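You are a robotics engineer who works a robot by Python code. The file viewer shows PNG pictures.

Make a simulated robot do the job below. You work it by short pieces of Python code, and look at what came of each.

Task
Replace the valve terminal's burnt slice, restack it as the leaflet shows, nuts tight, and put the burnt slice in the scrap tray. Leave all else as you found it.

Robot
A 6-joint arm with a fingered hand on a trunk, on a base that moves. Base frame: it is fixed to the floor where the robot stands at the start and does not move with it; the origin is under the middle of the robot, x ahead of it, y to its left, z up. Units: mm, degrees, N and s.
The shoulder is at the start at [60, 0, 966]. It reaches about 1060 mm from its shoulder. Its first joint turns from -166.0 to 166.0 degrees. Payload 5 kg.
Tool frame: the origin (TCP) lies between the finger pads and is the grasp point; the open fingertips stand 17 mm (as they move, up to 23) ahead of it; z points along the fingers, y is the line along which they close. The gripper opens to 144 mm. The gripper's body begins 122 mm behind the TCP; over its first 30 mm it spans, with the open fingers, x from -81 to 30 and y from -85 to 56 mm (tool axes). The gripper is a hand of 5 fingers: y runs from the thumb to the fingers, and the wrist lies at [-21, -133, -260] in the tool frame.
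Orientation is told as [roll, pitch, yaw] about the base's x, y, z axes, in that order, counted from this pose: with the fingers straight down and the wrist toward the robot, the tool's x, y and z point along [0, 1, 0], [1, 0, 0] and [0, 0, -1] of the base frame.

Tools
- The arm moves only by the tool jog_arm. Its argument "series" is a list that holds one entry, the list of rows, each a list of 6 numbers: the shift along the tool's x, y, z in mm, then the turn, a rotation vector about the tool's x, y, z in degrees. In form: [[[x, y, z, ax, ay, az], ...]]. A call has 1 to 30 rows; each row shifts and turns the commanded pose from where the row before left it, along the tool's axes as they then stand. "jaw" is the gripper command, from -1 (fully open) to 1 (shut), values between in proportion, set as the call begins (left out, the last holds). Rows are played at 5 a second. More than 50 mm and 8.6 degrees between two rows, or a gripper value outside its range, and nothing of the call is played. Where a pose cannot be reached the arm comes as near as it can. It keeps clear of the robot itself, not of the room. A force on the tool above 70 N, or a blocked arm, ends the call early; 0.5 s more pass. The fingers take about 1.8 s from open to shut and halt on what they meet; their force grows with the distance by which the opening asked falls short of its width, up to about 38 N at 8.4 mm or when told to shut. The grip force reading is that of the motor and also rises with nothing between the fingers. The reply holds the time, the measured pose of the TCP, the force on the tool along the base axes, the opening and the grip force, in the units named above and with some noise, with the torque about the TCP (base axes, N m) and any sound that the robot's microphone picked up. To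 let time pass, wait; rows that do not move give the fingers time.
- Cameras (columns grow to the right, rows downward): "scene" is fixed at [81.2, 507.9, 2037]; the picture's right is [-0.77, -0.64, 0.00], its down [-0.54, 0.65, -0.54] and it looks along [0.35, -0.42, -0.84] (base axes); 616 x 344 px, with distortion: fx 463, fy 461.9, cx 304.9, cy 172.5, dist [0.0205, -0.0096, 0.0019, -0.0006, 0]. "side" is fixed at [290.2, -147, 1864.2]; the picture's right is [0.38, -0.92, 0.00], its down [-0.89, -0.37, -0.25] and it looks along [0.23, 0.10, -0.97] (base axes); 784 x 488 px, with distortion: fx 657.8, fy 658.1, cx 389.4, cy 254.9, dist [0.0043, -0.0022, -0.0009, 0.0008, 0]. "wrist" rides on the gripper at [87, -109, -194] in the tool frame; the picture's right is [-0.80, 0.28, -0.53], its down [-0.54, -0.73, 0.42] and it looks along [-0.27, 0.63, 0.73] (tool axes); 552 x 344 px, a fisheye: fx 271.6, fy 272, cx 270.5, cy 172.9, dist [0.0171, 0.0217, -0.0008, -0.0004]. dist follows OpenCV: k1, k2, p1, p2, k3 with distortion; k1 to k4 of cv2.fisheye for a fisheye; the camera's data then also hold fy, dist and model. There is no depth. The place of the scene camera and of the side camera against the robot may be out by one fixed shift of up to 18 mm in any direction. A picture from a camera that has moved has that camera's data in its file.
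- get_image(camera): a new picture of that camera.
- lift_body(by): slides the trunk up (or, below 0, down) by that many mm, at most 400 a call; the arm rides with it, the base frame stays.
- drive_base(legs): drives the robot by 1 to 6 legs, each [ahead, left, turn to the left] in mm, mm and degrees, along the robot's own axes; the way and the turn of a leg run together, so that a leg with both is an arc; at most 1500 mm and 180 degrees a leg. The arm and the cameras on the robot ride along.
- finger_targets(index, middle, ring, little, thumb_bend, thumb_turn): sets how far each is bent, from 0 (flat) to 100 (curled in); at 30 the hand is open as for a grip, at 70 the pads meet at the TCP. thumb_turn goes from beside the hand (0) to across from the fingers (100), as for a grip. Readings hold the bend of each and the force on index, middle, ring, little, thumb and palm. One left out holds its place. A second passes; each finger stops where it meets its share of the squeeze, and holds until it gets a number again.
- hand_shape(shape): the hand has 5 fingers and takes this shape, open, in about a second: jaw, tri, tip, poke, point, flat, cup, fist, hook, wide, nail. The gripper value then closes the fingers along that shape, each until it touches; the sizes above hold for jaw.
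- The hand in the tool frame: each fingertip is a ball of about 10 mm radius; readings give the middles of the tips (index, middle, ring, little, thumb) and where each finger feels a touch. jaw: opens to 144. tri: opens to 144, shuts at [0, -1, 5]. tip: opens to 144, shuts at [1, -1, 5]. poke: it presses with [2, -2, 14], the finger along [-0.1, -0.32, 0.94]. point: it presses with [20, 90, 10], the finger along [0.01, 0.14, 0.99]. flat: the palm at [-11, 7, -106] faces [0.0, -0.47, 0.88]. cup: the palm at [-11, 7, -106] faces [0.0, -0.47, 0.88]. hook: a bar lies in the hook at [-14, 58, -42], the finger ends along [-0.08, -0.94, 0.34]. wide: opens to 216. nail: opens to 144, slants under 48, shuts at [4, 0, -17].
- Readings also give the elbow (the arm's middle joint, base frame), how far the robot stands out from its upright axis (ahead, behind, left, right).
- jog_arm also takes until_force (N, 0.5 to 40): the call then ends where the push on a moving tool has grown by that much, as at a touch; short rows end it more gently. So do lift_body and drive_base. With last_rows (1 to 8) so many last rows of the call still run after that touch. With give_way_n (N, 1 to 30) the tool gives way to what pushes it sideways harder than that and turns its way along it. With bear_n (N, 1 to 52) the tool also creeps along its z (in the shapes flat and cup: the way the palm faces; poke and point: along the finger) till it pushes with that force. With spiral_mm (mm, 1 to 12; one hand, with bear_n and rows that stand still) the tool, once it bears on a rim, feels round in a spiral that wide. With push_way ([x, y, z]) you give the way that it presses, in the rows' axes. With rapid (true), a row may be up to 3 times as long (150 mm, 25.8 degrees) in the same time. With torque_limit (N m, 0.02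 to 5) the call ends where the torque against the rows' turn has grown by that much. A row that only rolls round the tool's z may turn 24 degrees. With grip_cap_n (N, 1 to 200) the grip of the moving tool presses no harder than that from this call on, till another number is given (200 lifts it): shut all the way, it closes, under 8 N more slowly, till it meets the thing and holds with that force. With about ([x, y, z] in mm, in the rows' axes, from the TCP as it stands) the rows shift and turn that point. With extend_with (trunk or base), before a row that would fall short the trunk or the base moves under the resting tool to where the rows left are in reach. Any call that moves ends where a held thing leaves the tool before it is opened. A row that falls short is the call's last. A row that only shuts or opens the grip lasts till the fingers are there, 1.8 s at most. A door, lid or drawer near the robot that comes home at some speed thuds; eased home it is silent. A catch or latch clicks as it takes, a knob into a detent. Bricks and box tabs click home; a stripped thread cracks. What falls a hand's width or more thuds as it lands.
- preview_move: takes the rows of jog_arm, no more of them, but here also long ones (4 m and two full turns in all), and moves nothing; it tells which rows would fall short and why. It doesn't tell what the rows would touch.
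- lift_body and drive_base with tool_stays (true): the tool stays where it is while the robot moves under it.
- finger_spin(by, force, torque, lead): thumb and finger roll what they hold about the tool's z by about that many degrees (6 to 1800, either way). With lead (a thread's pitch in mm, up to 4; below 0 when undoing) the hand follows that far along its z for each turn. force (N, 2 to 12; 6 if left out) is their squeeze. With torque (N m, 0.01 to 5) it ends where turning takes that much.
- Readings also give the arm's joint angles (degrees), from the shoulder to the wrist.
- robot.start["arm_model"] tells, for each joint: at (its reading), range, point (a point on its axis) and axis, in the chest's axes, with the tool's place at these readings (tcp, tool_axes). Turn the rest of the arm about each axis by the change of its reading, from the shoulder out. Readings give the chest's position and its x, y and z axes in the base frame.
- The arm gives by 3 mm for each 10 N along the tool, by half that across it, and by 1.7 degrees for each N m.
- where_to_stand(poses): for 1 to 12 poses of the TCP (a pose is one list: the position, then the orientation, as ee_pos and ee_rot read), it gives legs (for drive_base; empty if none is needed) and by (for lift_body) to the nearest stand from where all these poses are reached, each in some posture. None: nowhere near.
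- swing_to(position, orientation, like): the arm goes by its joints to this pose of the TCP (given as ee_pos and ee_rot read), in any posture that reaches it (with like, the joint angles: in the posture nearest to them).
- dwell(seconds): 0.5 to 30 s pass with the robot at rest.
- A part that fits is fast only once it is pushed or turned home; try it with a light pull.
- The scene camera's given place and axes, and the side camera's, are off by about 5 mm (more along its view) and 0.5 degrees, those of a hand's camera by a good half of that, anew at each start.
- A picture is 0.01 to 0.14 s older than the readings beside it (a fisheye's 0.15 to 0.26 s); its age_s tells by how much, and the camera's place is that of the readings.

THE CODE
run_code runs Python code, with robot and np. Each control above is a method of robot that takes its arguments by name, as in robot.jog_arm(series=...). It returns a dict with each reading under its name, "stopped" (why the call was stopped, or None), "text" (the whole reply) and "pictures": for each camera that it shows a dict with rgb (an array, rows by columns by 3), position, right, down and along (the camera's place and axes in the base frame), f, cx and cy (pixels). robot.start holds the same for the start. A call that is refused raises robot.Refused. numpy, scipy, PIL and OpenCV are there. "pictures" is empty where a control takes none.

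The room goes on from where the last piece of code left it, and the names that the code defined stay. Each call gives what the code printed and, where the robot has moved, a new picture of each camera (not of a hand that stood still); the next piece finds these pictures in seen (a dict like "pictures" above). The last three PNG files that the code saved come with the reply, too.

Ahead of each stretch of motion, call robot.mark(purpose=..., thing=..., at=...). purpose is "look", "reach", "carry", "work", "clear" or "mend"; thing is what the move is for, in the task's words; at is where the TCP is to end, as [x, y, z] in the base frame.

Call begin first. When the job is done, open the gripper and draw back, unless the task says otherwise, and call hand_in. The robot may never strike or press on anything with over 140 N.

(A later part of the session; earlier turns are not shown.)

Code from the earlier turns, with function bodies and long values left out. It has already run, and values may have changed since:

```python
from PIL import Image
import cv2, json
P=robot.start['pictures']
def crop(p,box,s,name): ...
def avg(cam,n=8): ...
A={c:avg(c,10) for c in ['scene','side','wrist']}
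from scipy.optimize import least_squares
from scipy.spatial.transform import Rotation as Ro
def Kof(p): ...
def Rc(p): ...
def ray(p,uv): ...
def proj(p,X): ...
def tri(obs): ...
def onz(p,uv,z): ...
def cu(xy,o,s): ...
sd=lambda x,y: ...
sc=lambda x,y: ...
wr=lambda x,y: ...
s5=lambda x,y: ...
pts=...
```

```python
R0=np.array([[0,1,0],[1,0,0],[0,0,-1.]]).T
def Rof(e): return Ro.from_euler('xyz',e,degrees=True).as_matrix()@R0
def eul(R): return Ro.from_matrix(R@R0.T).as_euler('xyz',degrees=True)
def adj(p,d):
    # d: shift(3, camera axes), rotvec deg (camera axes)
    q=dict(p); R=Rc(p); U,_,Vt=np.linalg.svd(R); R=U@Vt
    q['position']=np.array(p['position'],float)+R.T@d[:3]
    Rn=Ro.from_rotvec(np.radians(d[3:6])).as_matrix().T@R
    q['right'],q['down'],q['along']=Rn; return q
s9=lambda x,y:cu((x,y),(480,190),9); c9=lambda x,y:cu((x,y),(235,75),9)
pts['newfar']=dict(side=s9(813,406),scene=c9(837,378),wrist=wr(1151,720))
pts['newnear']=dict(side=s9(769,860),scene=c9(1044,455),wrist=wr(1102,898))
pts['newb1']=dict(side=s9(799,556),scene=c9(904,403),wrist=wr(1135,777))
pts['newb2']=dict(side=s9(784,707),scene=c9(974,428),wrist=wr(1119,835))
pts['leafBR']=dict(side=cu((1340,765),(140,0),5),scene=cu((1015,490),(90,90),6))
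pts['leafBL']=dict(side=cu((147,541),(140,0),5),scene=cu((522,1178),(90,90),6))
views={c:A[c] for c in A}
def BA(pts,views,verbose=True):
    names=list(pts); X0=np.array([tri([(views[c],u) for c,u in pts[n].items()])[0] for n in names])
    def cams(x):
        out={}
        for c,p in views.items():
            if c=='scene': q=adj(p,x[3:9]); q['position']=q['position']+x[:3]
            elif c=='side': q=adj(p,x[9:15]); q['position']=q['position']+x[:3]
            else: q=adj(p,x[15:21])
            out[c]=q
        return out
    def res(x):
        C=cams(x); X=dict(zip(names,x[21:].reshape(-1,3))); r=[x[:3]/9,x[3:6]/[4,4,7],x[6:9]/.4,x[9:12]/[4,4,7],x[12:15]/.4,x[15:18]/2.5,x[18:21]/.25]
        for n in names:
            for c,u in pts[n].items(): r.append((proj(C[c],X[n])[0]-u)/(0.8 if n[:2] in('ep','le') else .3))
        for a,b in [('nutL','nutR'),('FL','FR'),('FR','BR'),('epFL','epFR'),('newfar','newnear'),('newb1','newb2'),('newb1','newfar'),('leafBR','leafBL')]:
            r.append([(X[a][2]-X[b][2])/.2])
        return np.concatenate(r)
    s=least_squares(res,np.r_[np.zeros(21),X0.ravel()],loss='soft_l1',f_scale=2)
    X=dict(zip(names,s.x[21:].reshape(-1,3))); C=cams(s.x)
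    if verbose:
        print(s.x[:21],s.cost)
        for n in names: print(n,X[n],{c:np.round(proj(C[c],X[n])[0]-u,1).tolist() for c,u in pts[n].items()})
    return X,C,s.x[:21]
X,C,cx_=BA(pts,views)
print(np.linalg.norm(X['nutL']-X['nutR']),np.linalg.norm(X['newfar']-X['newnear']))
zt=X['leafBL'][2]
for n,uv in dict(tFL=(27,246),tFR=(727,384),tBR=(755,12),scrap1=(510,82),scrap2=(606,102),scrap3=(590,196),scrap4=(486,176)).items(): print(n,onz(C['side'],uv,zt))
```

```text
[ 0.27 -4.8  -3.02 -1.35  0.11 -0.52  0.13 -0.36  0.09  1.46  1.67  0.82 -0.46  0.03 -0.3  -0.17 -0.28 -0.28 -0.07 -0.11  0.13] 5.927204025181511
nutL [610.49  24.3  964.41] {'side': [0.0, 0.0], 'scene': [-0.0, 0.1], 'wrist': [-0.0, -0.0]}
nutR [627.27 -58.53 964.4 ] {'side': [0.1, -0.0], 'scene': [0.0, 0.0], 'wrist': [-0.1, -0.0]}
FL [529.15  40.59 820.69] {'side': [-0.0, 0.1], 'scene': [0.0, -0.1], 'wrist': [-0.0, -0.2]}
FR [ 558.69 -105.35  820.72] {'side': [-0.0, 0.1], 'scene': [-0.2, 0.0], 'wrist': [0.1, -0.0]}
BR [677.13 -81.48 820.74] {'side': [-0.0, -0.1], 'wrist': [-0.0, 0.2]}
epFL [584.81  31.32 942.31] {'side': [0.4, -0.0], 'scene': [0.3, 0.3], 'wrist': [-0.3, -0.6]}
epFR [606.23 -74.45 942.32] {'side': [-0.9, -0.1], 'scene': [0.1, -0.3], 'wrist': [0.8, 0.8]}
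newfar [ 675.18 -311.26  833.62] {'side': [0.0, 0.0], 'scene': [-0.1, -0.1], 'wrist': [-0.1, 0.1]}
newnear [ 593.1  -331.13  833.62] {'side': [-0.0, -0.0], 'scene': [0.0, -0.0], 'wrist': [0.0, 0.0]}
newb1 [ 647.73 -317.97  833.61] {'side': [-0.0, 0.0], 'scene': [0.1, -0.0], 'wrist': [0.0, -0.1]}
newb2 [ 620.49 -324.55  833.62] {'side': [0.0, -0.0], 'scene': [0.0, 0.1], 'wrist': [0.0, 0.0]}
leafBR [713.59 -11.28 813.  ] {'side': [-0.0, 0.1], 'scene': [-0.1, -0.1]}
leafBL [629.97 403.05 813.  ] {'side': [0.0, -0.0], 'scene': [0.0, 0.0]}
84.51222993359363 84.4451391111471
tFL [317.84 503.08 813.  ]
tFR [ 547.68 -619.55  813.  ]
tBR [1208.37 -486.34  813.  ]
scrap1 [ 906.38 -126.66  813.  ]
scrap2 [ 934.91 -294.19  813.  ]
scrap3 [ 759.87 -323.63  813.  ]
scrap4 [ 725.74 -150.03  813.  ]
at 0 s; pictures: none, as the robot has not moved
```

```python
S={'r':robot.start}
LOG=[]
def rec(r,show=True):
    S['r']=r; LOG.append({k:v for k,v in r.items() if k not in('pictures','text')})
    if show: print('t',r['time'],'pos',r['ee_pos'],'rot',r['ee_rot'],'F',r['force'],'T',r['wrist_torque'],'gap',r['finger_gap'],'gf',r['grasp_force'],'ff',r['finger forces'],'stop',r['stopped'],{k:v for k,v in r.items() if 'sound' in k or 'heard' in k})
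    return r
def cur(): return np.array(S['r']['ee_pos'],float),Rof(S['r']['ee_rot'])
def rows_from(poses):
    out=[]
    for (p,R),(q,Q) in zip(poses[:-1],poses[1:]):
        out.append([*(R.T@(q-p)),*np.degrees(Ro.from_matrix(R.T@Q).as_rotvec())])
    return [[float(x) for x in r] for r in out]
def path(way,Rend,start=None,v=40,w=7,blend=30,nmin=2):
    p0,Ra=start or cur(); W=[p0]+[np.array(x,float) for x in way]
    D=[W[0]]
    for i in range(1,len(W)-1):
        a,b,c=W[i-1],W[i],W[i+1]; l1=np.linalg.norm(b-a); l2=np.linalg.norm(c-b)
        bl=blend[i-1] if hasattr(blend,'__len__') else blend
        s=b+(a-b)*min(bl,l1*(.9 if i==1 else .5))/l1; e=b+(c-b)*min(bl,l2*(.9 if i==len(W)-2 else .5))/l2
        for t in np.linspace(0,1,15): D.append((1-t)**2*s+2*t*(1-t)*b+t*t*e)
    D.append(W[-1]); D=np.array(D); L=np.r_[0,np.cumsum(np.linalg.norm(np.diff(D,axis=0),axis=1))]
    rv=Ro.from_matrix(Ra.T@Rend).as_rotvec(); ang=np.degrees(np.linalg.norm(rv))
    n=max(nmin,int(np.ceil(max(L[-1]/v,ang/w))))
    wts=np.ones(n) if n<3 else np.r_[.3,.7,np.ones(n-1),.7,.3] if n>=4 else np.r_[.5,np.ones(n-1),.5]
    s=np.r_[0,np.cumsum(wts)]/wts.sum()
    return rows_from([(np.array([np.interp(t*L[-1],L,D[:,k]) for k in range(3)]),Ra@Ro.from_rotvec(rv*t).as_matrix()) for t in s])
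def jaw_for(g): return float(np.clip(1-2*g/144,-1,1))
def go(way,R=None,v=40,w=7,blend=30,still=0,start=None,**kw):
    if np.ndim(way)==1: way=[way]
    rows=path(way,cur()[1] if R is None else R,start=start,v=v,w=w,blend=blend)+[[0]*6]*still
    return rec(robot.jog_arm(series=[rows],**kw))
YAW=11.4
RT=Rof([0,0,YAW])
tgt=X['nutR']+[0,0,75]
print(robot.preview_move(series=[path([tgt],RT)])['text'])
robot.mark(purpose='reach',thing='right nut',at=[627,-58.5,964])
r=rec(robot.hand_shape(shape='tip')); print(r['text'])
r=go([tgt+[-40,-50,35],tgt],RT,blend=60,jaw=jaw_for(52)); print(r['text']); print(r['pictures'].keys())
```

```text
every row is in reach
fingertips at the last pose, as now bent (base frame): [[705.0, -33.0, 1034.0], [711.0, -58.0, 1033.0], [716.0, -80.0, 1039.0], [718.0, -102.0, 1065.0], [546.0, -75.0, 1036.0]]
t 0.9 pos [357.8, -389.7, 1083.8] rot [0.1, 0.0, -0.1] F [-0.5, -0.4, 0.1] T [-0.06, -0.02, -0.03] gap 140.0 gf 0.0 ff [0.0, 0.1, 0.1, 0.1, 0.1, 0.0] stop None {}
time: 0.9
ee_pos: [357.8, -389.7, 1083.8]
ee_rot: [0.1, 0.0, -0.1]
force: [-0.5, -0.4, 0.1]
wrist_torque: [-0.06, -0.02, -0.03]
finger_gap: 140.0
grasp_force: 0.0
shape: tip
bend: [32.0, 90.0, 94.0, 92.0, 31.0, 97.0]
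finger forces: [0.0, 0.1, 0.1, 0.1, 0.1, 0.0]
fingertips: [[1.3, 76.6, 5.9], [-12.4, -4.9, -59.9], [-35.3, -10.1, -75.2], [-52.2, -12.3, -78.9], [0.0, -82.7, 3.4]]
joint angles: [68.1, -1.4, 0.0, 93.6, 8.8, 89.6, -99.9]
elbow: [73.0, -29.0, 1321.4]
trunk travel left (down, up): [-375.0, 215.0]
robot x, y, heading: [2.6, 0.8, 0.1]
stands out: [447.0, 319.0, 319.0, 478.0]
chest position: [0.4, -0.6, 965.6]
chest axes: [[1.0, 0.0, -0.0001], [0.0, 1.0, 0.0006], [0.0001, -0.0006, 1.0]]
t 4.7 pos [628.0, -57.8, 1038.2] rot [0.0, 0.3, 11.5] F [0.0, -0.3, -0.6] T [-0.03, -0.03, 0.01] gap 51.1 gf 0.2 ff [0.1, 0.1, 0.0, 0.0, 0.0, 0.0] stop None {}
time: 4.7
ee_pos: [628.0, -57.8, 1038.2]
ee_rot: [0.0, 0.3, 11.5]
force: [0.0, -0.3, -0.6]
wrist_torque: [-0.03, -0.03, 0.01]
finger_gap: 51.1
grasp_force: 0.2
shape: tip
bend: [55.0, 93.0, 95.0, 96.0, 55.0, 100.0]
finger forces: [0.1, 0.1, 0.0, 0.0, 0.0, 0.0]
fingertips: [[0.2, 35.8, 6.8], [-13.1, -4.9, -67.1], [-35.3, -10.4, -78.7], [-52.2, -10.5, -87.7], [0.0, -37.1, 4.3]]
joint angles: [13.4, 0.5, 0.0, 97.6, 4.0, 57.7, -48.7]
elbow: [101.2, -11.6, 1318.4]
joints allow a turn about the tool's z of: [140.0, -90.0]
trunk travel left (down, up): [-375.0, 215.0]
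robot x, y, heading: [2.6, 0.8, 0.1]
stands out: [696.0, 319.0, 319.0, 319.0]
chest position: [0.2, 0.1, 965.0]
chest axes: [[1.0, 0.0001, -0.0008], [-0.0001, 1.0, -0.0002], [0.0008, 0.0002, 1.0]]
dict_keys([])
at 5 s; pictures: scene, wrist, side
```

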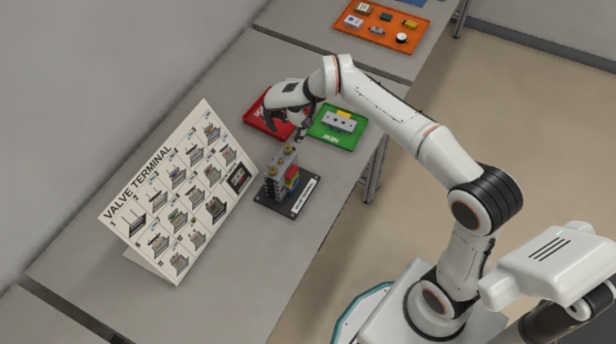

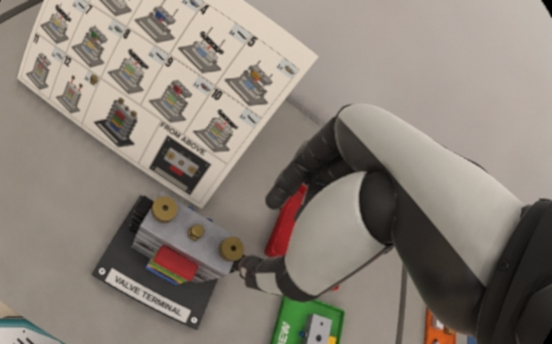

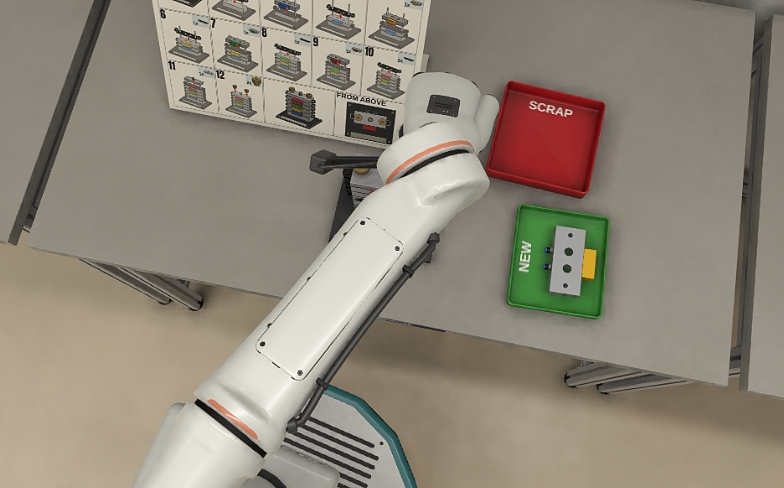

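```python
def avg(cam,n=8,show=False):
    L=[];Ps=[];Rs=[];E=[]
    for i in range(n):
        r=robot.get_image(camera=cam); p=r['pictures'][cam]; L.append(p['rgb'].astype(float)); Ps.append(p['position']); Rs.append(Rc(p))
        if 'ee_pos' in r: E.append(r['ee_pos']+r['ee_rot'])
    q=dict(p); q['rgb']=np.clip(np.mean(L,0)+.5,0,255).astype(np.uint8); q['position']=np.mean(Ps,0)
    U,_,Vt=np.linalg.svd(np.mean(Rs,0)); q['right'],q['down'],q['along']=U@Vt
    if E: q['ee']=np.mean(E,0)
    if show: print(r.keys(),np.std(Ps,0),np.std(E,0) if E else None,q.get('ee'))
    return q
W1=avg('wrist',8,True)
crop(W1,(85,180,285,335),8,'a.png')
crop(W1,(10,0,320,210),5,'b.png')
q=adj(W1,cx_[15:21])
for n in X: print(n,(proj(q,X[n])[0]+.5-[85,180])*8)
```

```text
dict_keys(['stopped', 'text', 'taken', 'pictures']) [0. 0. 0.] None None
nutL [638.15 220.03]
nutR [1177.1   540.76]
FL [137.82 721.32]
FR [ 865.36 1110.46]
BR [1098.05  565.65]
epFL [448.36 364.44]
epFR [1122.22  749.45]
newfar [1885.61 1146.97]
newnear [1807.99 1498.63]
newb1 [1861.33 1262.75]
newb2 [1835.54 1379.59]
leafBR [929.65 231.92]
leafBL [-536.58 -804.58]
at 5 s; pictures: a.png, b.png
```

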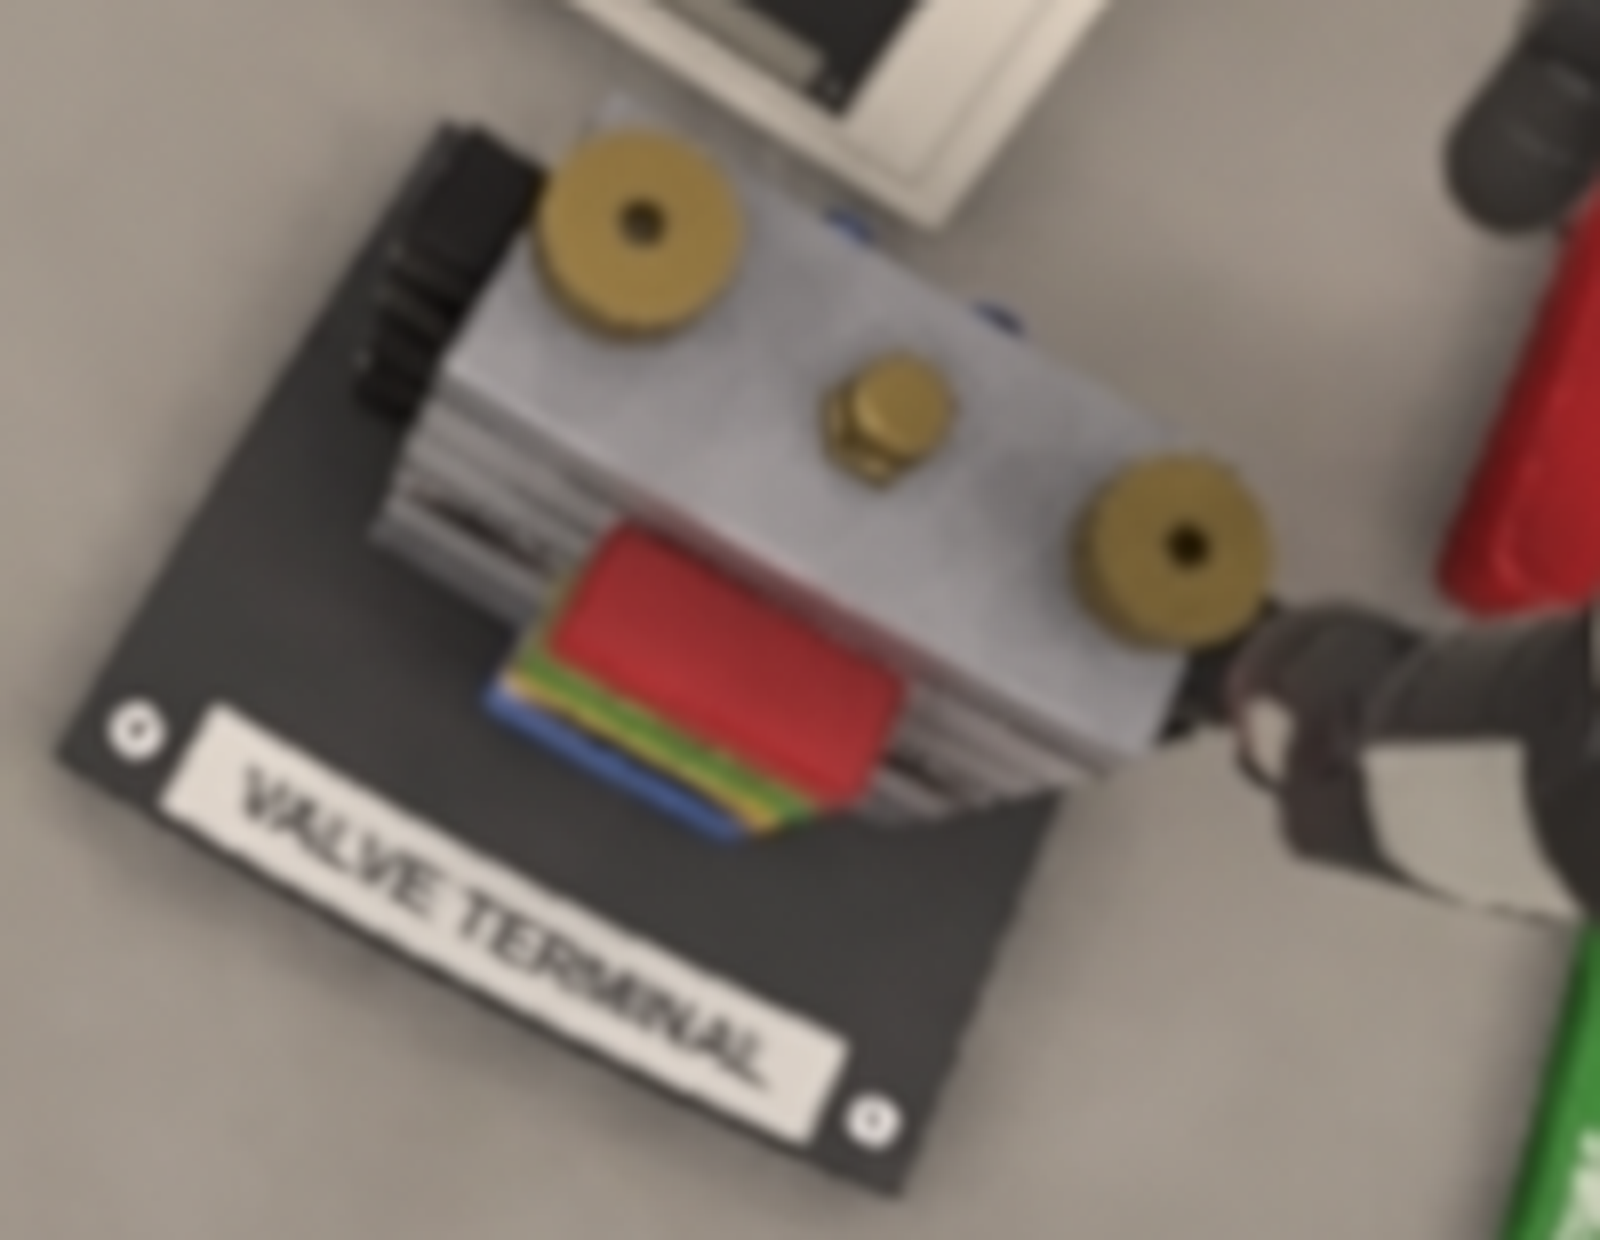

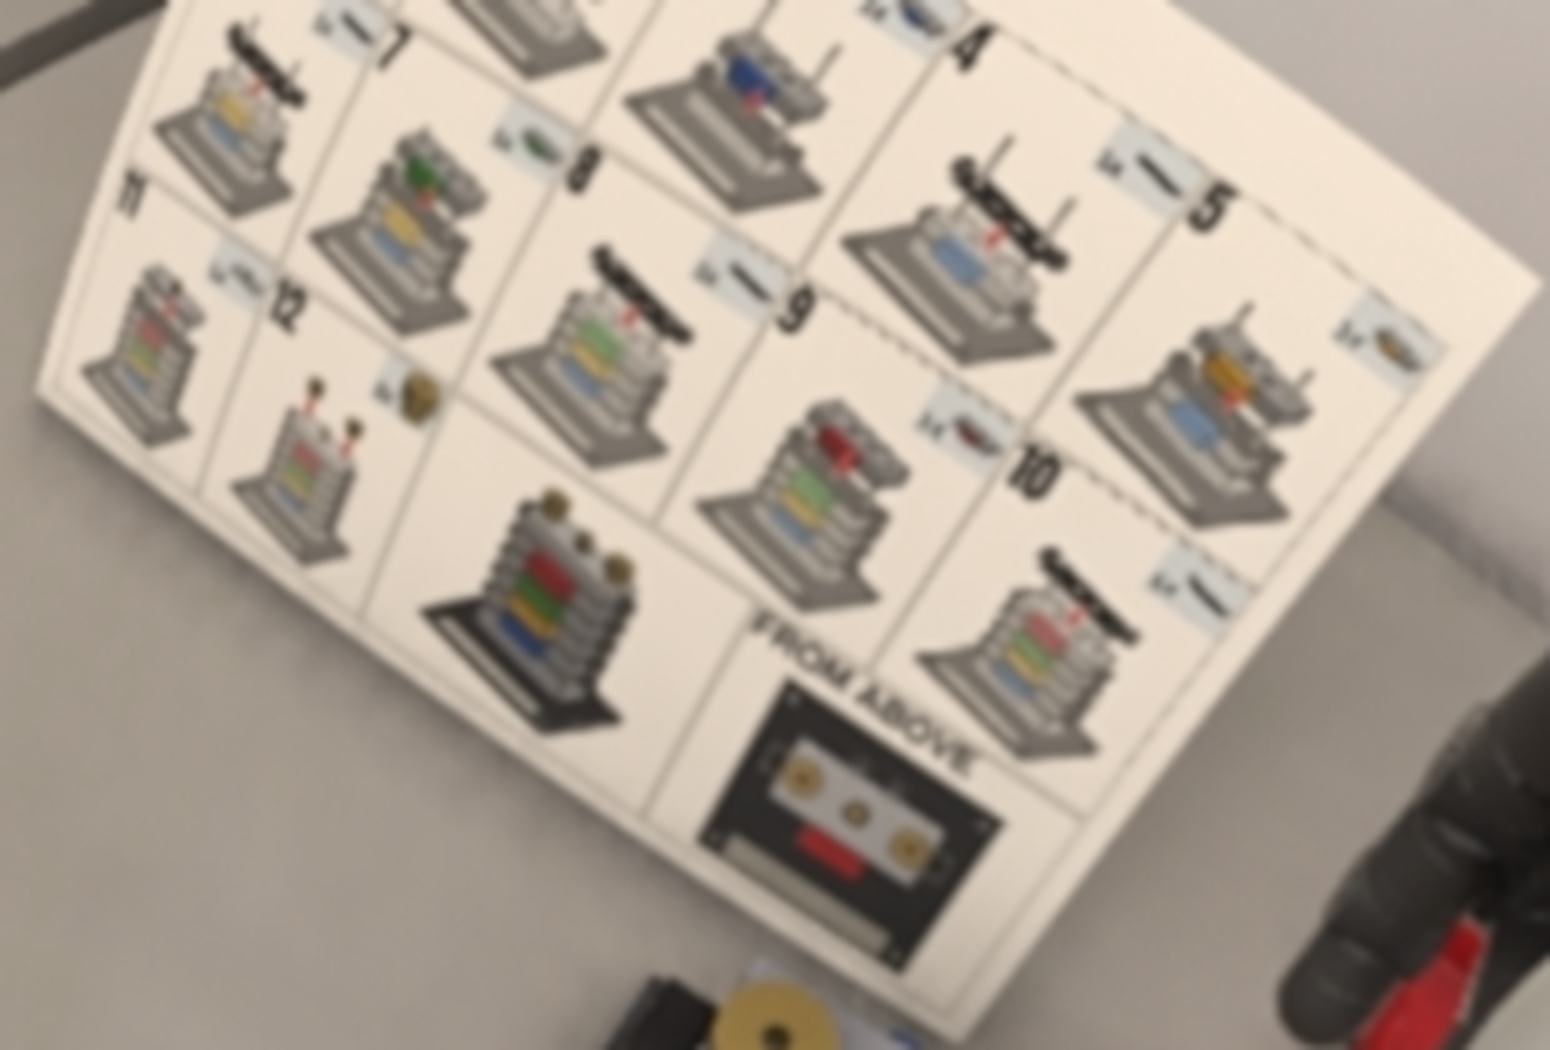

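```python
w8=lambda x,y:cu((x,y),(85,180),8)
views['w1']=W1
for n,xy in dict(nutL=(643,221),nutR=(1188,545),FL=(136,729),FR=(873,1119),epFL=(446,366),epFR=(1135,757),leafBR=(935,230)).items(): pts[n]['w1']=w8(*xy)
pts['leafBL']['w1']=cu((37,393),(10,0),5)
pts['leafTR']=dict(w1=cu((1543,283),(10,0),5),scene=cu((683,48),(90,90),6))
pts['ecoilL']=dict(w1=w8(548,645),side=sd(484,625),wrist=wr(328,213))
X,C,cx_=BA(pts,views)
def setframe():
    global O,eu,ev,YAW,RT
    O=(X['nutL']+X['nutR'])/2; O[2]=0; ev=X['nutL']-X['nutR']; ev[2]=0; ev/=np.linalg.norm(ev); eu=np.array([ev[1],-ev[0],0]); YAW=np.degrees(np.arctan2(eu[1],eu[0])); RT=Rof([0,0,YAW])
setframe()
def loc(P): P=np.array(P)-O; return np.array([P@eu,P@ev,P[2]])
def wld(u,v,z): return O+u*eu+v*ev+np.array([0,0,z])
print(O,YAW)
for n in X: print(n,loc(X[n]))
zt=X['nutL'][2]
for xy in [(540,225),(745,230),(640,128)]: print(loc(onz(C['w1'],w8(*xy),zt)))
for xy in [(684,321),(953,360),(899,954),(626,912),(1050,541),(1027,798),(585,540),(570,690)]: 
    print(xy,onz(C['side'],s9(*xy),X['newfar'][2]))
```

```text
[-1.1  -8.06 -3.12 -1.34 -0.42 -0.19  0.11 -0.52  0.15  1.37  2.37  0.99 -0.22 -0.17 -0.35 -0.2  -0.11 -0.42  0.25 -0.2   0.27] 17.98001914497
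nutL [609.84  25.   968.49] {'side': [0.1, -0.2], 'scene': [-0.1, 0.1], 'wrist': [0.1, -0.0], 'w1': [-0.1, 0.1]}
nutR [626.55 -57.6  968.48] {'side': [0.1, -0.2], 'scene': [0.1, -0.0], 'wrist': [-0.0, -0.1], 'w1': [-0.2, 0.1]}
FL [528.8   41.6  825.35] {'side': [0.0, 0.1], 'scene': [0.1, -0.0], 'wrist': [-0.1, -0.2], 'w1': [0.0, -0.0]}
FR [ 558.56 -103.87  825.37] {'side': [0.1, 0.0], 'scene': [-0.2, -0.0], 'wrist': [0.2, -0.1], 'w1': [-0.2, 0.1]}
BR [676.45 -79.74 825.4 ] {'side': [-0.0, -0.1], 'wrist': [-0.0, 0.3]}
epFL [584.08  32.35 946.45] {'side': [0.2, -0.2], 'scene': [0.2, 0.4], 'wrist': [-0.4, -0.6], 'w1': [0.2, 0.2]}
epFR [605.67 -73.66 946.46] {'side': [-0.7, -0.3], 'scene': [0.1, -0.4], 'wrist': [1.0, 0.7], 'w1': [-0.3, 0.1]}
newfar [ 674.61 -308.65  837.76] {'side': [0.0, 0.0], 'scene': [-0.1, -0.0], 'wrist': [-0.0, 0.1]}
newnear [ 592.78 -328.52  837.76] {'side': [-0.1, 0.0], 'scene': [0.0, -0.0], 'wrist': [0.1, -0.0]}
newb1 [ 647.24 -315.37  837.75] {'side': [-0.0, 0.0], 'scene': [0.1, 0.0], 'wrist': [0.1, -0.1]}
newb2 [ 620.08 -321.95  837.76] {'side': [-0.0, -0.0], 'scene': [0.0, 0.1], 'wrist': [0.1, 0.0]}
leafBR [712.13  -9.54 820.22] {'side': [-0.2, -0.2], 'scene': [-0.1, -0.3], 'w1': [-0.0, 0.3]}
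leafBL [628.67 402.87 820.22] {'side': [0.0, -0.2], 'scene': [-0.1, 0.0], 'w1': [-0.1, 0.2]}
leafTR [ 858.79   19.78 1081.31] {'w1': [-0.0, -0.0], 'scene': [0.0, -0.0]}
ecoilL [569.54  -1.93 929.81] {'w1': [0.7, -0.4], 'side': [-0.1, 1.0], 'wrist': [-0.6, -0.0]}
[618.19 -16.3    0.  ] 11.43851564540352
nutL [ -0.    42.14 968.49]
nutR [ -0.   -42.14 968.48]
FL [-76.14  74.48 825.35]
FR [-75.81 -74.01 825.37]
BR [ 44.52 -73.74 825.4 ]
epFL [-23.79  54.45 946.45]
epFR [-23.65 -53.74 946.46]
newfar [  -2.69 -297.74  837.76]
newnear [ -86.83 -300.99  837.76]
newb1 [ -30.84 -298.89  837.75]
newb2 [ -58.76 -299.96  837.76]
leafBR [ 93.41 -12.   820.22]
leafBL [ 93.4  408.76 820.22]
leafTR [ 242.97  -12.35 1081.31]
ecoilL [-44.84  23.73 929.81]
[ -7.87  53.02 968.49]
[  6.78  30.08 968.49]
[ 11.06  48.72 968.49]
(684, 321) [ 680.72 -282.06  837.76]
(953, 360) [ 692.52 -328.98  837.76]
(899, 954) [ 585.73 -355.09  837.76]
(626, 912) [ 574.26 -308.57  837.76]
(1050, 541) [ 667.23 -355.7   837.76]
(1027, 798) [ 621.03 -366.83  837.76]
(585, 540) [ 635.28 -279.32  837.76]
(570, 690) [ 608.28 -286.08  837.76]
at 5 s; pictures: none, as the robot has not moved
```

```python
r=go(wld(0.7,-42.1,968.5),RT,v=20,jaw=jaw_for(42),still=1)
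print(loc(r['ee_pos']),r['fingertips'])
W2=avg('wrist',6)
crop(W2,(70,110,340,344),6,'a.png')
q=adj(W2,cx_[15:21])
for n in ['nutL','nutR','FL','FR','epFL','epFR','leafBR']: print(n,(proj(q,X[n])[0]+.5-[70,110])*6)
p,R=cur()
for i in (0,4): print((proj(q,p+R@np.array(r['fingertips'][i]))[0]+.5-[70,110])*6)
```

```text
t 6.5 pos [628.1, -57.6, 968.3] rot [-0.1, -0.3, 11.6] F [0.1, -0.4, 0.1] T [0.01, -0.01, -0.01] gap 39.1 gf 0.0 ff [0.0, 0.0, 0.0, 0.0, 0.0, 0.0] stop None {}
[  1.52 -42.45 968.3 ] [[0.1, 30.9, 6.5], [-12.1, -5.6, -67.1], [-36.1, -10.0, -79.3], [-51.7, -11.5, -87.1], [-0.2, -33.3, 4.5]]
nutL [679.68 409.02]
nutR [1180.4   720.37]
FL [181.12 923.03]
FR [ 838.03 1269.39]
epFL [486.79 553.29]
epFR [1121.26  923.33]
leafBR [878.34 501.21]
[1218.88  561.89]
[1099.5   920.31]
at 7 s; pictures: scene, wrist, side, a.png
```

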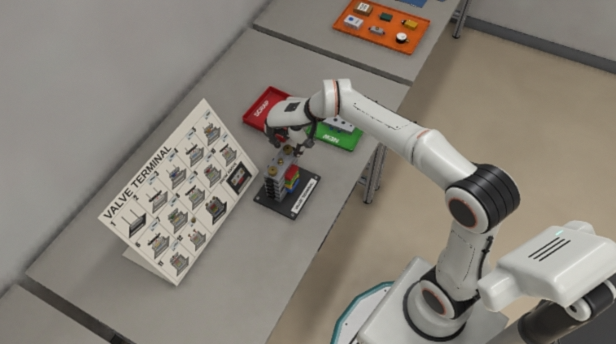

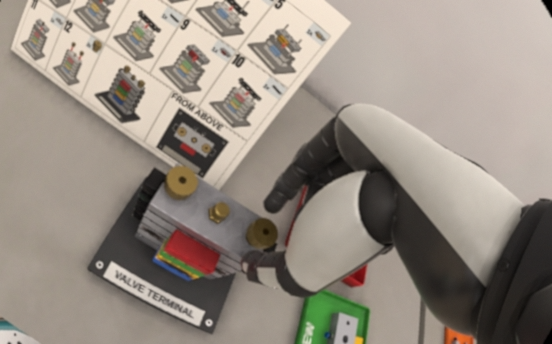

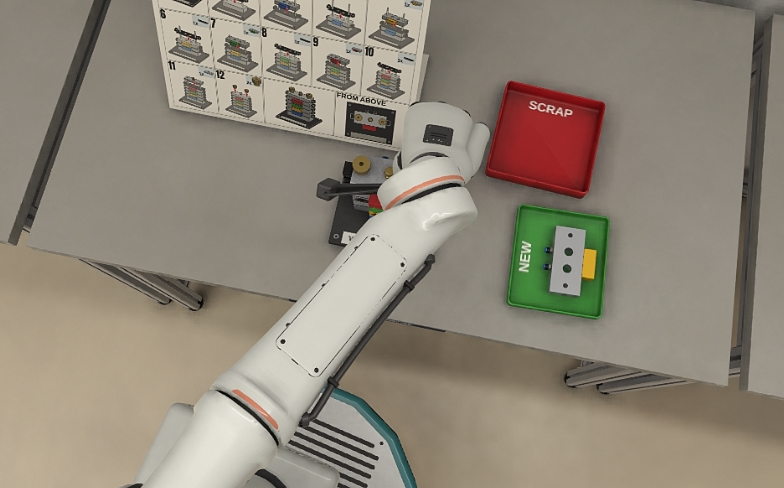

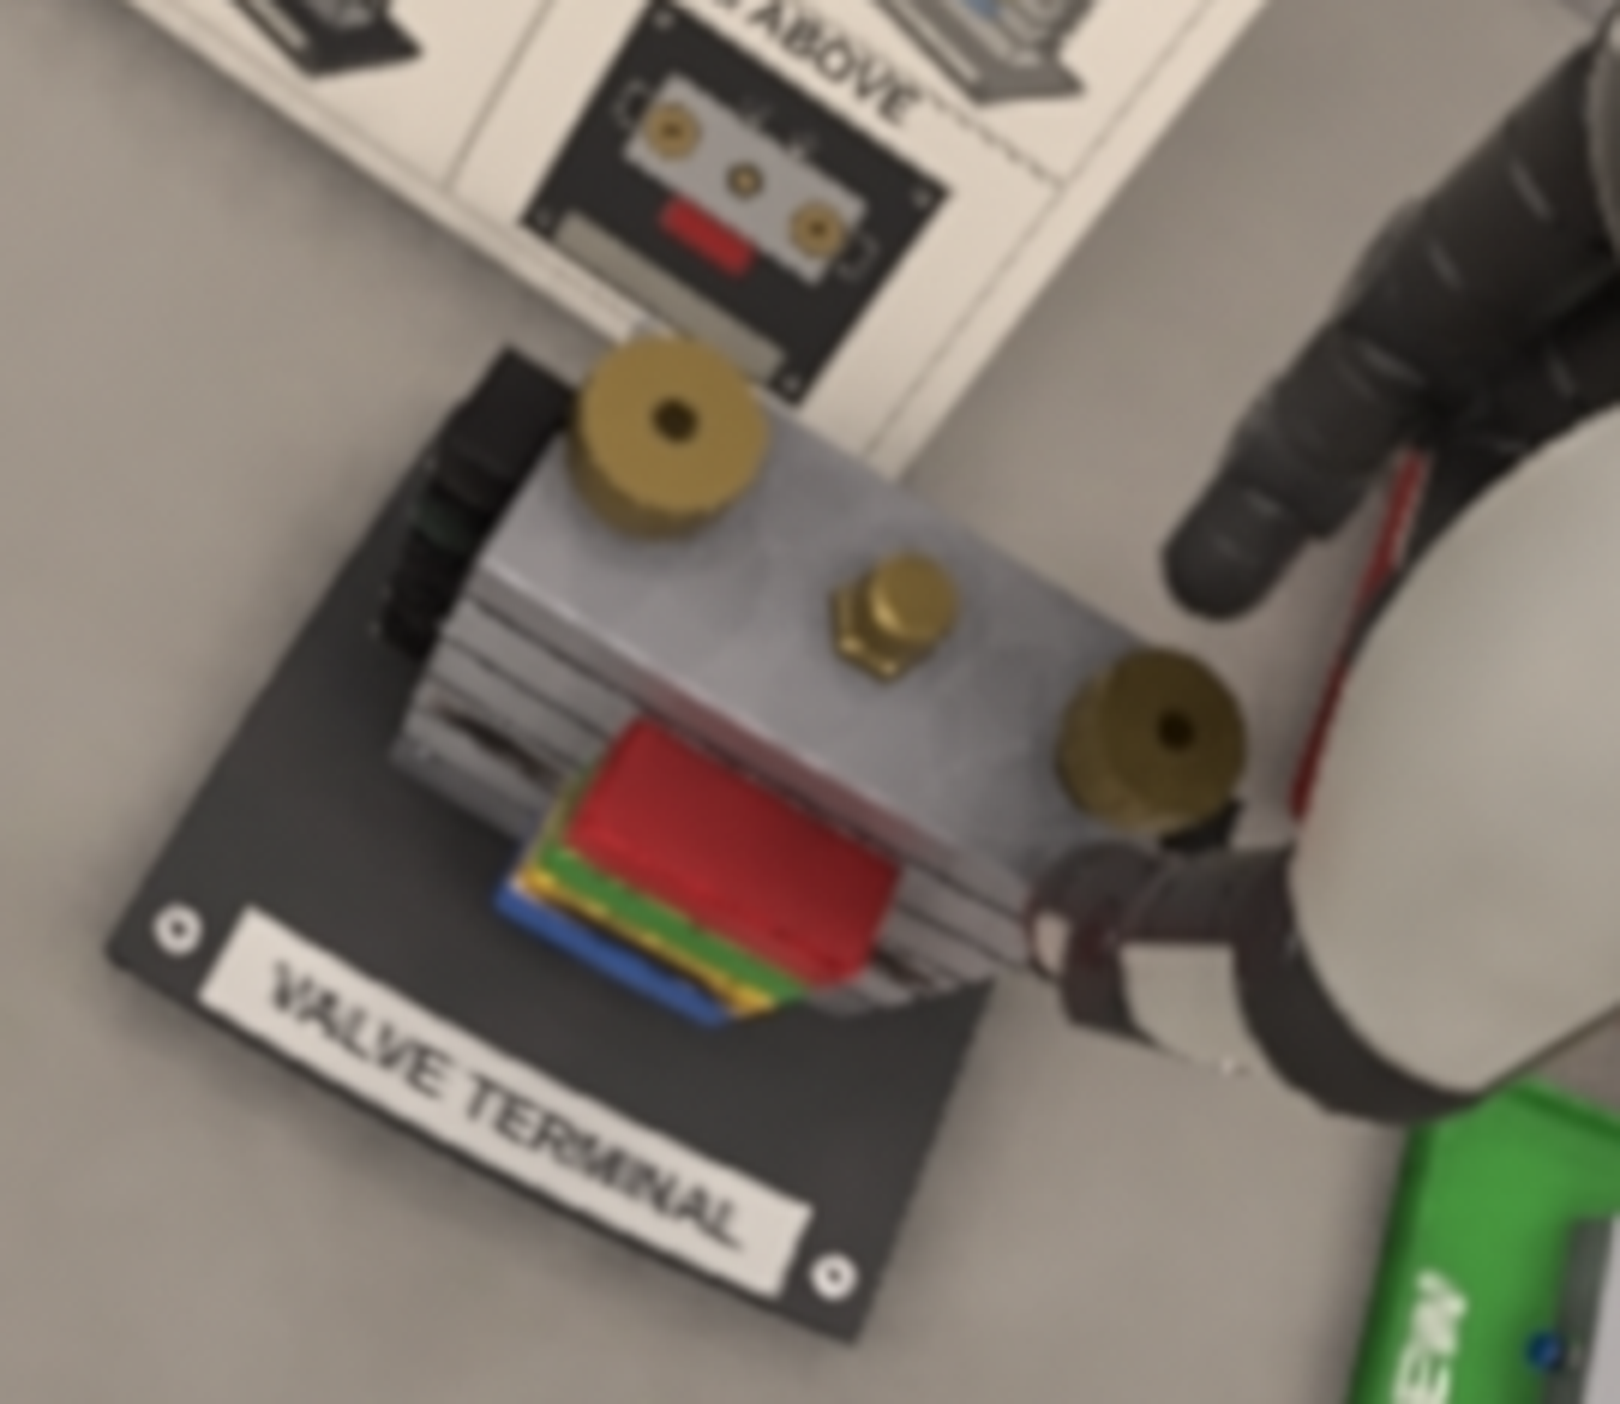

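```python
w6=lambda x,y:cu((x,y),(70,110),6)
views['w2']=W2
for n,xy in dict(nutL=(675,420),nutR=(1176,731),FL=(177,929),FR=(833,1276),epFL=(480,562)).items(): pts[n]['w2']=w6(*xy)
def BA(pts,views,verbose=True,sp=.25,sr=.07):
    names=list(pts); X0=np.array([tri([(views[c],u) for c,u in pts[n].items()])[0] for n in names])
    wv=[c for c in views if c not in('scene','side')]; k=21+6*len(wv)
    def cams(x):
        out={}
        for c,p in views.items():
            if c=='scene': q=adj(p,x[3:9]); q['position']=q['position']+x[:3]
            elif c=='side': q=adj(p,x[9:15]); q['position']=q['position']+x[:3]
            else: i=wv.index(c); q=adj(p,x[15:21]+x[21+6*i:27+6*i])
            out[c]=q
        return out
    def res(x):
        C=cams(x); X=dict(zip(names,x[k:].reshape(-1,3))); r=[x[:3]/9,x[3:6]/[4,4,7],x[6:9]/.4,x[9:12]/[4,4,7],x[12:15]/.4,x[15:18]/2.5,x[18:21]/.25,(x[21:k].reshape(-1,6)/([sp]*3+[sr]*3)).ravel()]
        for c in views:
            ns=[n for n in names if c in pts[n]]
            if ns:
                e=proj(C[c],[X[n] for n in ns])-np.array([pts[n][c] for n in ns])
                r.append((e/np.array([[0.8 if n[:2] in('ep','le','ec') else .2] for n in ns])).ravel())
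        for a,b in [('nutL','nutR'),('FL','FR'),('FR','BR'),('epFL','epFR'),('newfar','newnear'),('newb1','newb2'),('newb1','newfar'),('leafBR','leafBL')]:
            r.append([(X[a][2]-X[b][2])/.2])
        return np.concatenate(r)
    s=least_squares(res,np.r_[np.zeros(k),X0.ravel()],loss='soft_l1',f_scale=2)
    X=dict(zip(names,s.x[k:].reshape(-1,3))); C=cams(s.x)
    if verbose:
        print(s.x[:21],s.cost); print(s.x[21:k].reshape(-1,6))
        for n in names: print(n,X[n],{c:np.round(proj(C[c],X[n])[0]-u,1).tolist() for c,u in pts[n].items()})
    return X,C,s.x[:21]
X,C,cx_=BA(pts,views); setframe(); print(O,YAW,loc(X['nutL']))
p,R=cur(); print('nut in tool',R.T@(X['nutR']-p))
for i in (0,4): print((proj(C['w2'],p+R@np.array(r['fingertips'][i]))[0]+.5-[70,110])*6)
for c in ['wrist','w1','w2']:
    pass
print(R.T@(W2['position']-p),(Rc(W2)@R))
```

```text
[ 1.7  -8.51 -3.27 -1.27 -0.05 -0.41  0.02 -0.38  0.13  1.99  1.65  1.16 -0.47 -0.28 -0.28 -0.08 -0.23 -0.03  0.06 -0.25  0.23] 16.861322058726472
[[ 0.04 -0.02 -0.07  0.01 -0.02  0.01]
 [-0.16  0.28  0.03 -0.08 -0.04  0.03]
 [ 0.12 -0.26  0.04  0.07  0.04 -0.03]]
nutL [608.91  24.23 967.42] {'side': [0.0, -0.0], 'scene': [-0.1, 0.1], 'wrist': [0.0, 0.0], 'w1': [-0.0, 0.2], 'w2': [0.0, -0.1]}
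nutR [625.54 -58.41 967.41] {'side': [0.1, -0.1], 'scene': [0.1, -0.0], 'wrist': [-0.0, -0.1], 'w1': [-0.1, 0.1], 'w2': [-0.0, -0.1]}
FL [527.38  40.91 824.85] {'side': [-0.0, 0.1], 'scene': [0.1, -0.0], 'wrist': [-0.2, -0.2], 'w1': [0.1, -0.2], 'w2': [0.0, 0.1]}
FR [ 556.88 -104.52  824.88] {'side': [0.0, 0.1], 'scene': [-0.1, -0.0], 'wrist': [0.1, -0.1], 'w1': [-0.2, -0.0], 'w2': [0.1, 0.0]}
BR [674.59 -80.62 824.93] {'side': [0.0, -0.1], 'wrist': [-0.1, 0.2]}
epFL [583.05  31.78 945.5 ] {'side': [0.0, -0.1], 'scene': [0.2, 0.5], 'wrist': [-0.6, -0.6], 'w1': [0.2, 0.1], 'w2': [0.2, 0.0]}
epFR [604.57 -74.4  945.51] {'side': [-0.8, -0.1], 'scene': [0.1, -0.4], 'wrist': [1.0, 0.8], 'w1': [-0.2, -0.0]}
newfar [ 672.62 -309.13  837.24] {'side': [0.0, 0.0], 'scene': [-0.1, -0.0], 'wrist': [-0.0, 0.1]}
newnear [ 591.04 -328.96  837.23] {'side': [-0.1, -0.0], 'scene': [0.0, -0.0], 'wrist': [0.1, 0.0]}
newb1 [ 645.34 -315.83  837.22] {'side': [-0.0, 0.0], 'scene': [0.1, 0.0], 'wrist': [0.1, -0.1]}
newb2 [ 618.26 -322.4   837.23] {'side': [-0.0, -0.0], 'scene': [0.0, 0.1], 'wrist': [0.1, 0.0]}
leafBR [710.47 -10.47 818.98] {'side': [-0.2, -0.2], 'scene': [-0.1, -0.3], 'w1': [-0.0, 0.3]}
leafBL [627.64 401.93 818.99] {'side': [0.1, -0.1], 'scene': [-0.1, 0.0], 'w1': [-0.1, 0.2]}
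leafTR [ 858.08   18.79 1079.39] {'w1': [0.0, 0.0], 'scene': [-0.0, 0.0]}
ecoilL [568.58  -2.56 928.98] {'w1': [0.8, -0.6], 'side': [-0.2, 1.0], 'wrist': [-0.7, -0.1]}
[617.22 -17.09   0.  ] 11.37593371534774 [  0.    42.15 967.42]
nut in tool [-0.28 -2.68  0.88]
[1217.5   561.14]
[1097.34  920.26]
[  85.54 -111.51 -195.04] [[-0.8   0.28 -0.53]
 [-0.54 -0.73  0.42]
 [-0.27  0.63  0.73]]
at 7 s; pictures: none, as the robot has not moved
```

```python
for W,l in [(A['wrist'],robot.start),(W1,LOG[1]),(W2,LOG[2]),(seen['wrist'],LOG[2])]:
    p=np.array(l['ee_pos']);R=Rof(l['ee_rot']); print(R.T@(W['position']-p),np.round(Rc(W)@R,4).tolist())
print(robot.get_image(camera='wrist')['text'])
```

```text
[  85.14 -109.2  -193.05] [[-0.7953, 0.2833, -0.5361], [-0.543, -0.7261, 0.4219], [-0.2697, 0.6265, 0.7312]]
[  85.48 -110.17 -194.43] [[-0.7958, 0.2855, -0.534], [-0.5441, -0.724, 0.4239], [-0.2656, 0.6279, 0.7316]]
[  85.54 -111.51 -195.04] [[-0.7962, 0.284, -0.5342], [-0.5422, -0.7268, 0.4217], [-0.2685, 0.6253, 0.7327]]
[  85.54 -111.51 -195.04] [[-0.7962, 0.284, -0.5341], [-0.5422, -0.7268, 0.4216], [-0.2685, 0.6254, 0.7328]]
taken
at 7 s; pictures: none, as the robot has not moved
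```

```python
robot.mark(purpose='work',thing='right nut',at=[626,-58,975])
r=rec(robot.finger_spin(by=-720,force=8,lead=-1.0)); print(r['text'])
W=avg('wrist',4); crop(W,(130,130,330,310),7,'a.png')
p,R=cur(); print(R.T@(W['position']-p))
```

```text
t 75.2 pos [622.6, -57.8, 975.3] rot [-0.5, -0.5, 80.9] F [-0.2, -0.3, -0.2] T [-0.03, 0.02, 0.03] gap 23.8 gf 8.2 ff [0.6, 0.1, 0.0, 0.1, 1.8, 0.0] stop None {}
time: 75.2
ee_pos: [622.6, -57.8, 975.3]
ee_rot: [-0.5, -0.5, 80.9]
force: [-0.2, -0.3, -0.2]
mean force: [-0.41, -0.94, 0.16]
wrist_torque: [-0.03, 0.02, 0.03]
finger_gap: 23.8
grasp_force: 8.2
shape: tip
bend: [63.0, 97.0, 99.0, 100.0, 64.0, 100.0]
finger forces: [0.6, 0.1, 0.0, 0.1, 1.8, 0.0]
fingertips: [[0.6, 22.1, 5.6], [-11.5, -5.7, -75.5], [-34.9, -9.1, -87.6], [-51.9, -10.8, -95.4], [-0.3, -20.9, 3.2]]
touch: [[0.3, 13.2, 4.9], -, -, -, [1.1, -11.6, 3.5]]
joint angles: [19.2, 24.4, 0.0, 76.4, 3.7, 105.5, -138.2]
elbow: [232.4, -60.9, 1275.8]
trunk travel left (down, up): [-375.0, 215.0]
robot x, y, heading: [2.6, 0.8, 0.1]
stands out: [715.0, 319.0, 319.0, 319.0]
chest position: [0.6, -0.2, 964.9]
chest axes: [[1.0, 0.0, -0.0012], [0.0, 1.0, 0.0001], [0.0012, -0.0001, 1.0]]
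fingers rolled: -367.0
strokes: 7
[  86.21 -111.06 -191.74]
at 75 s; pictures: scene, wrist, side, a.png
```

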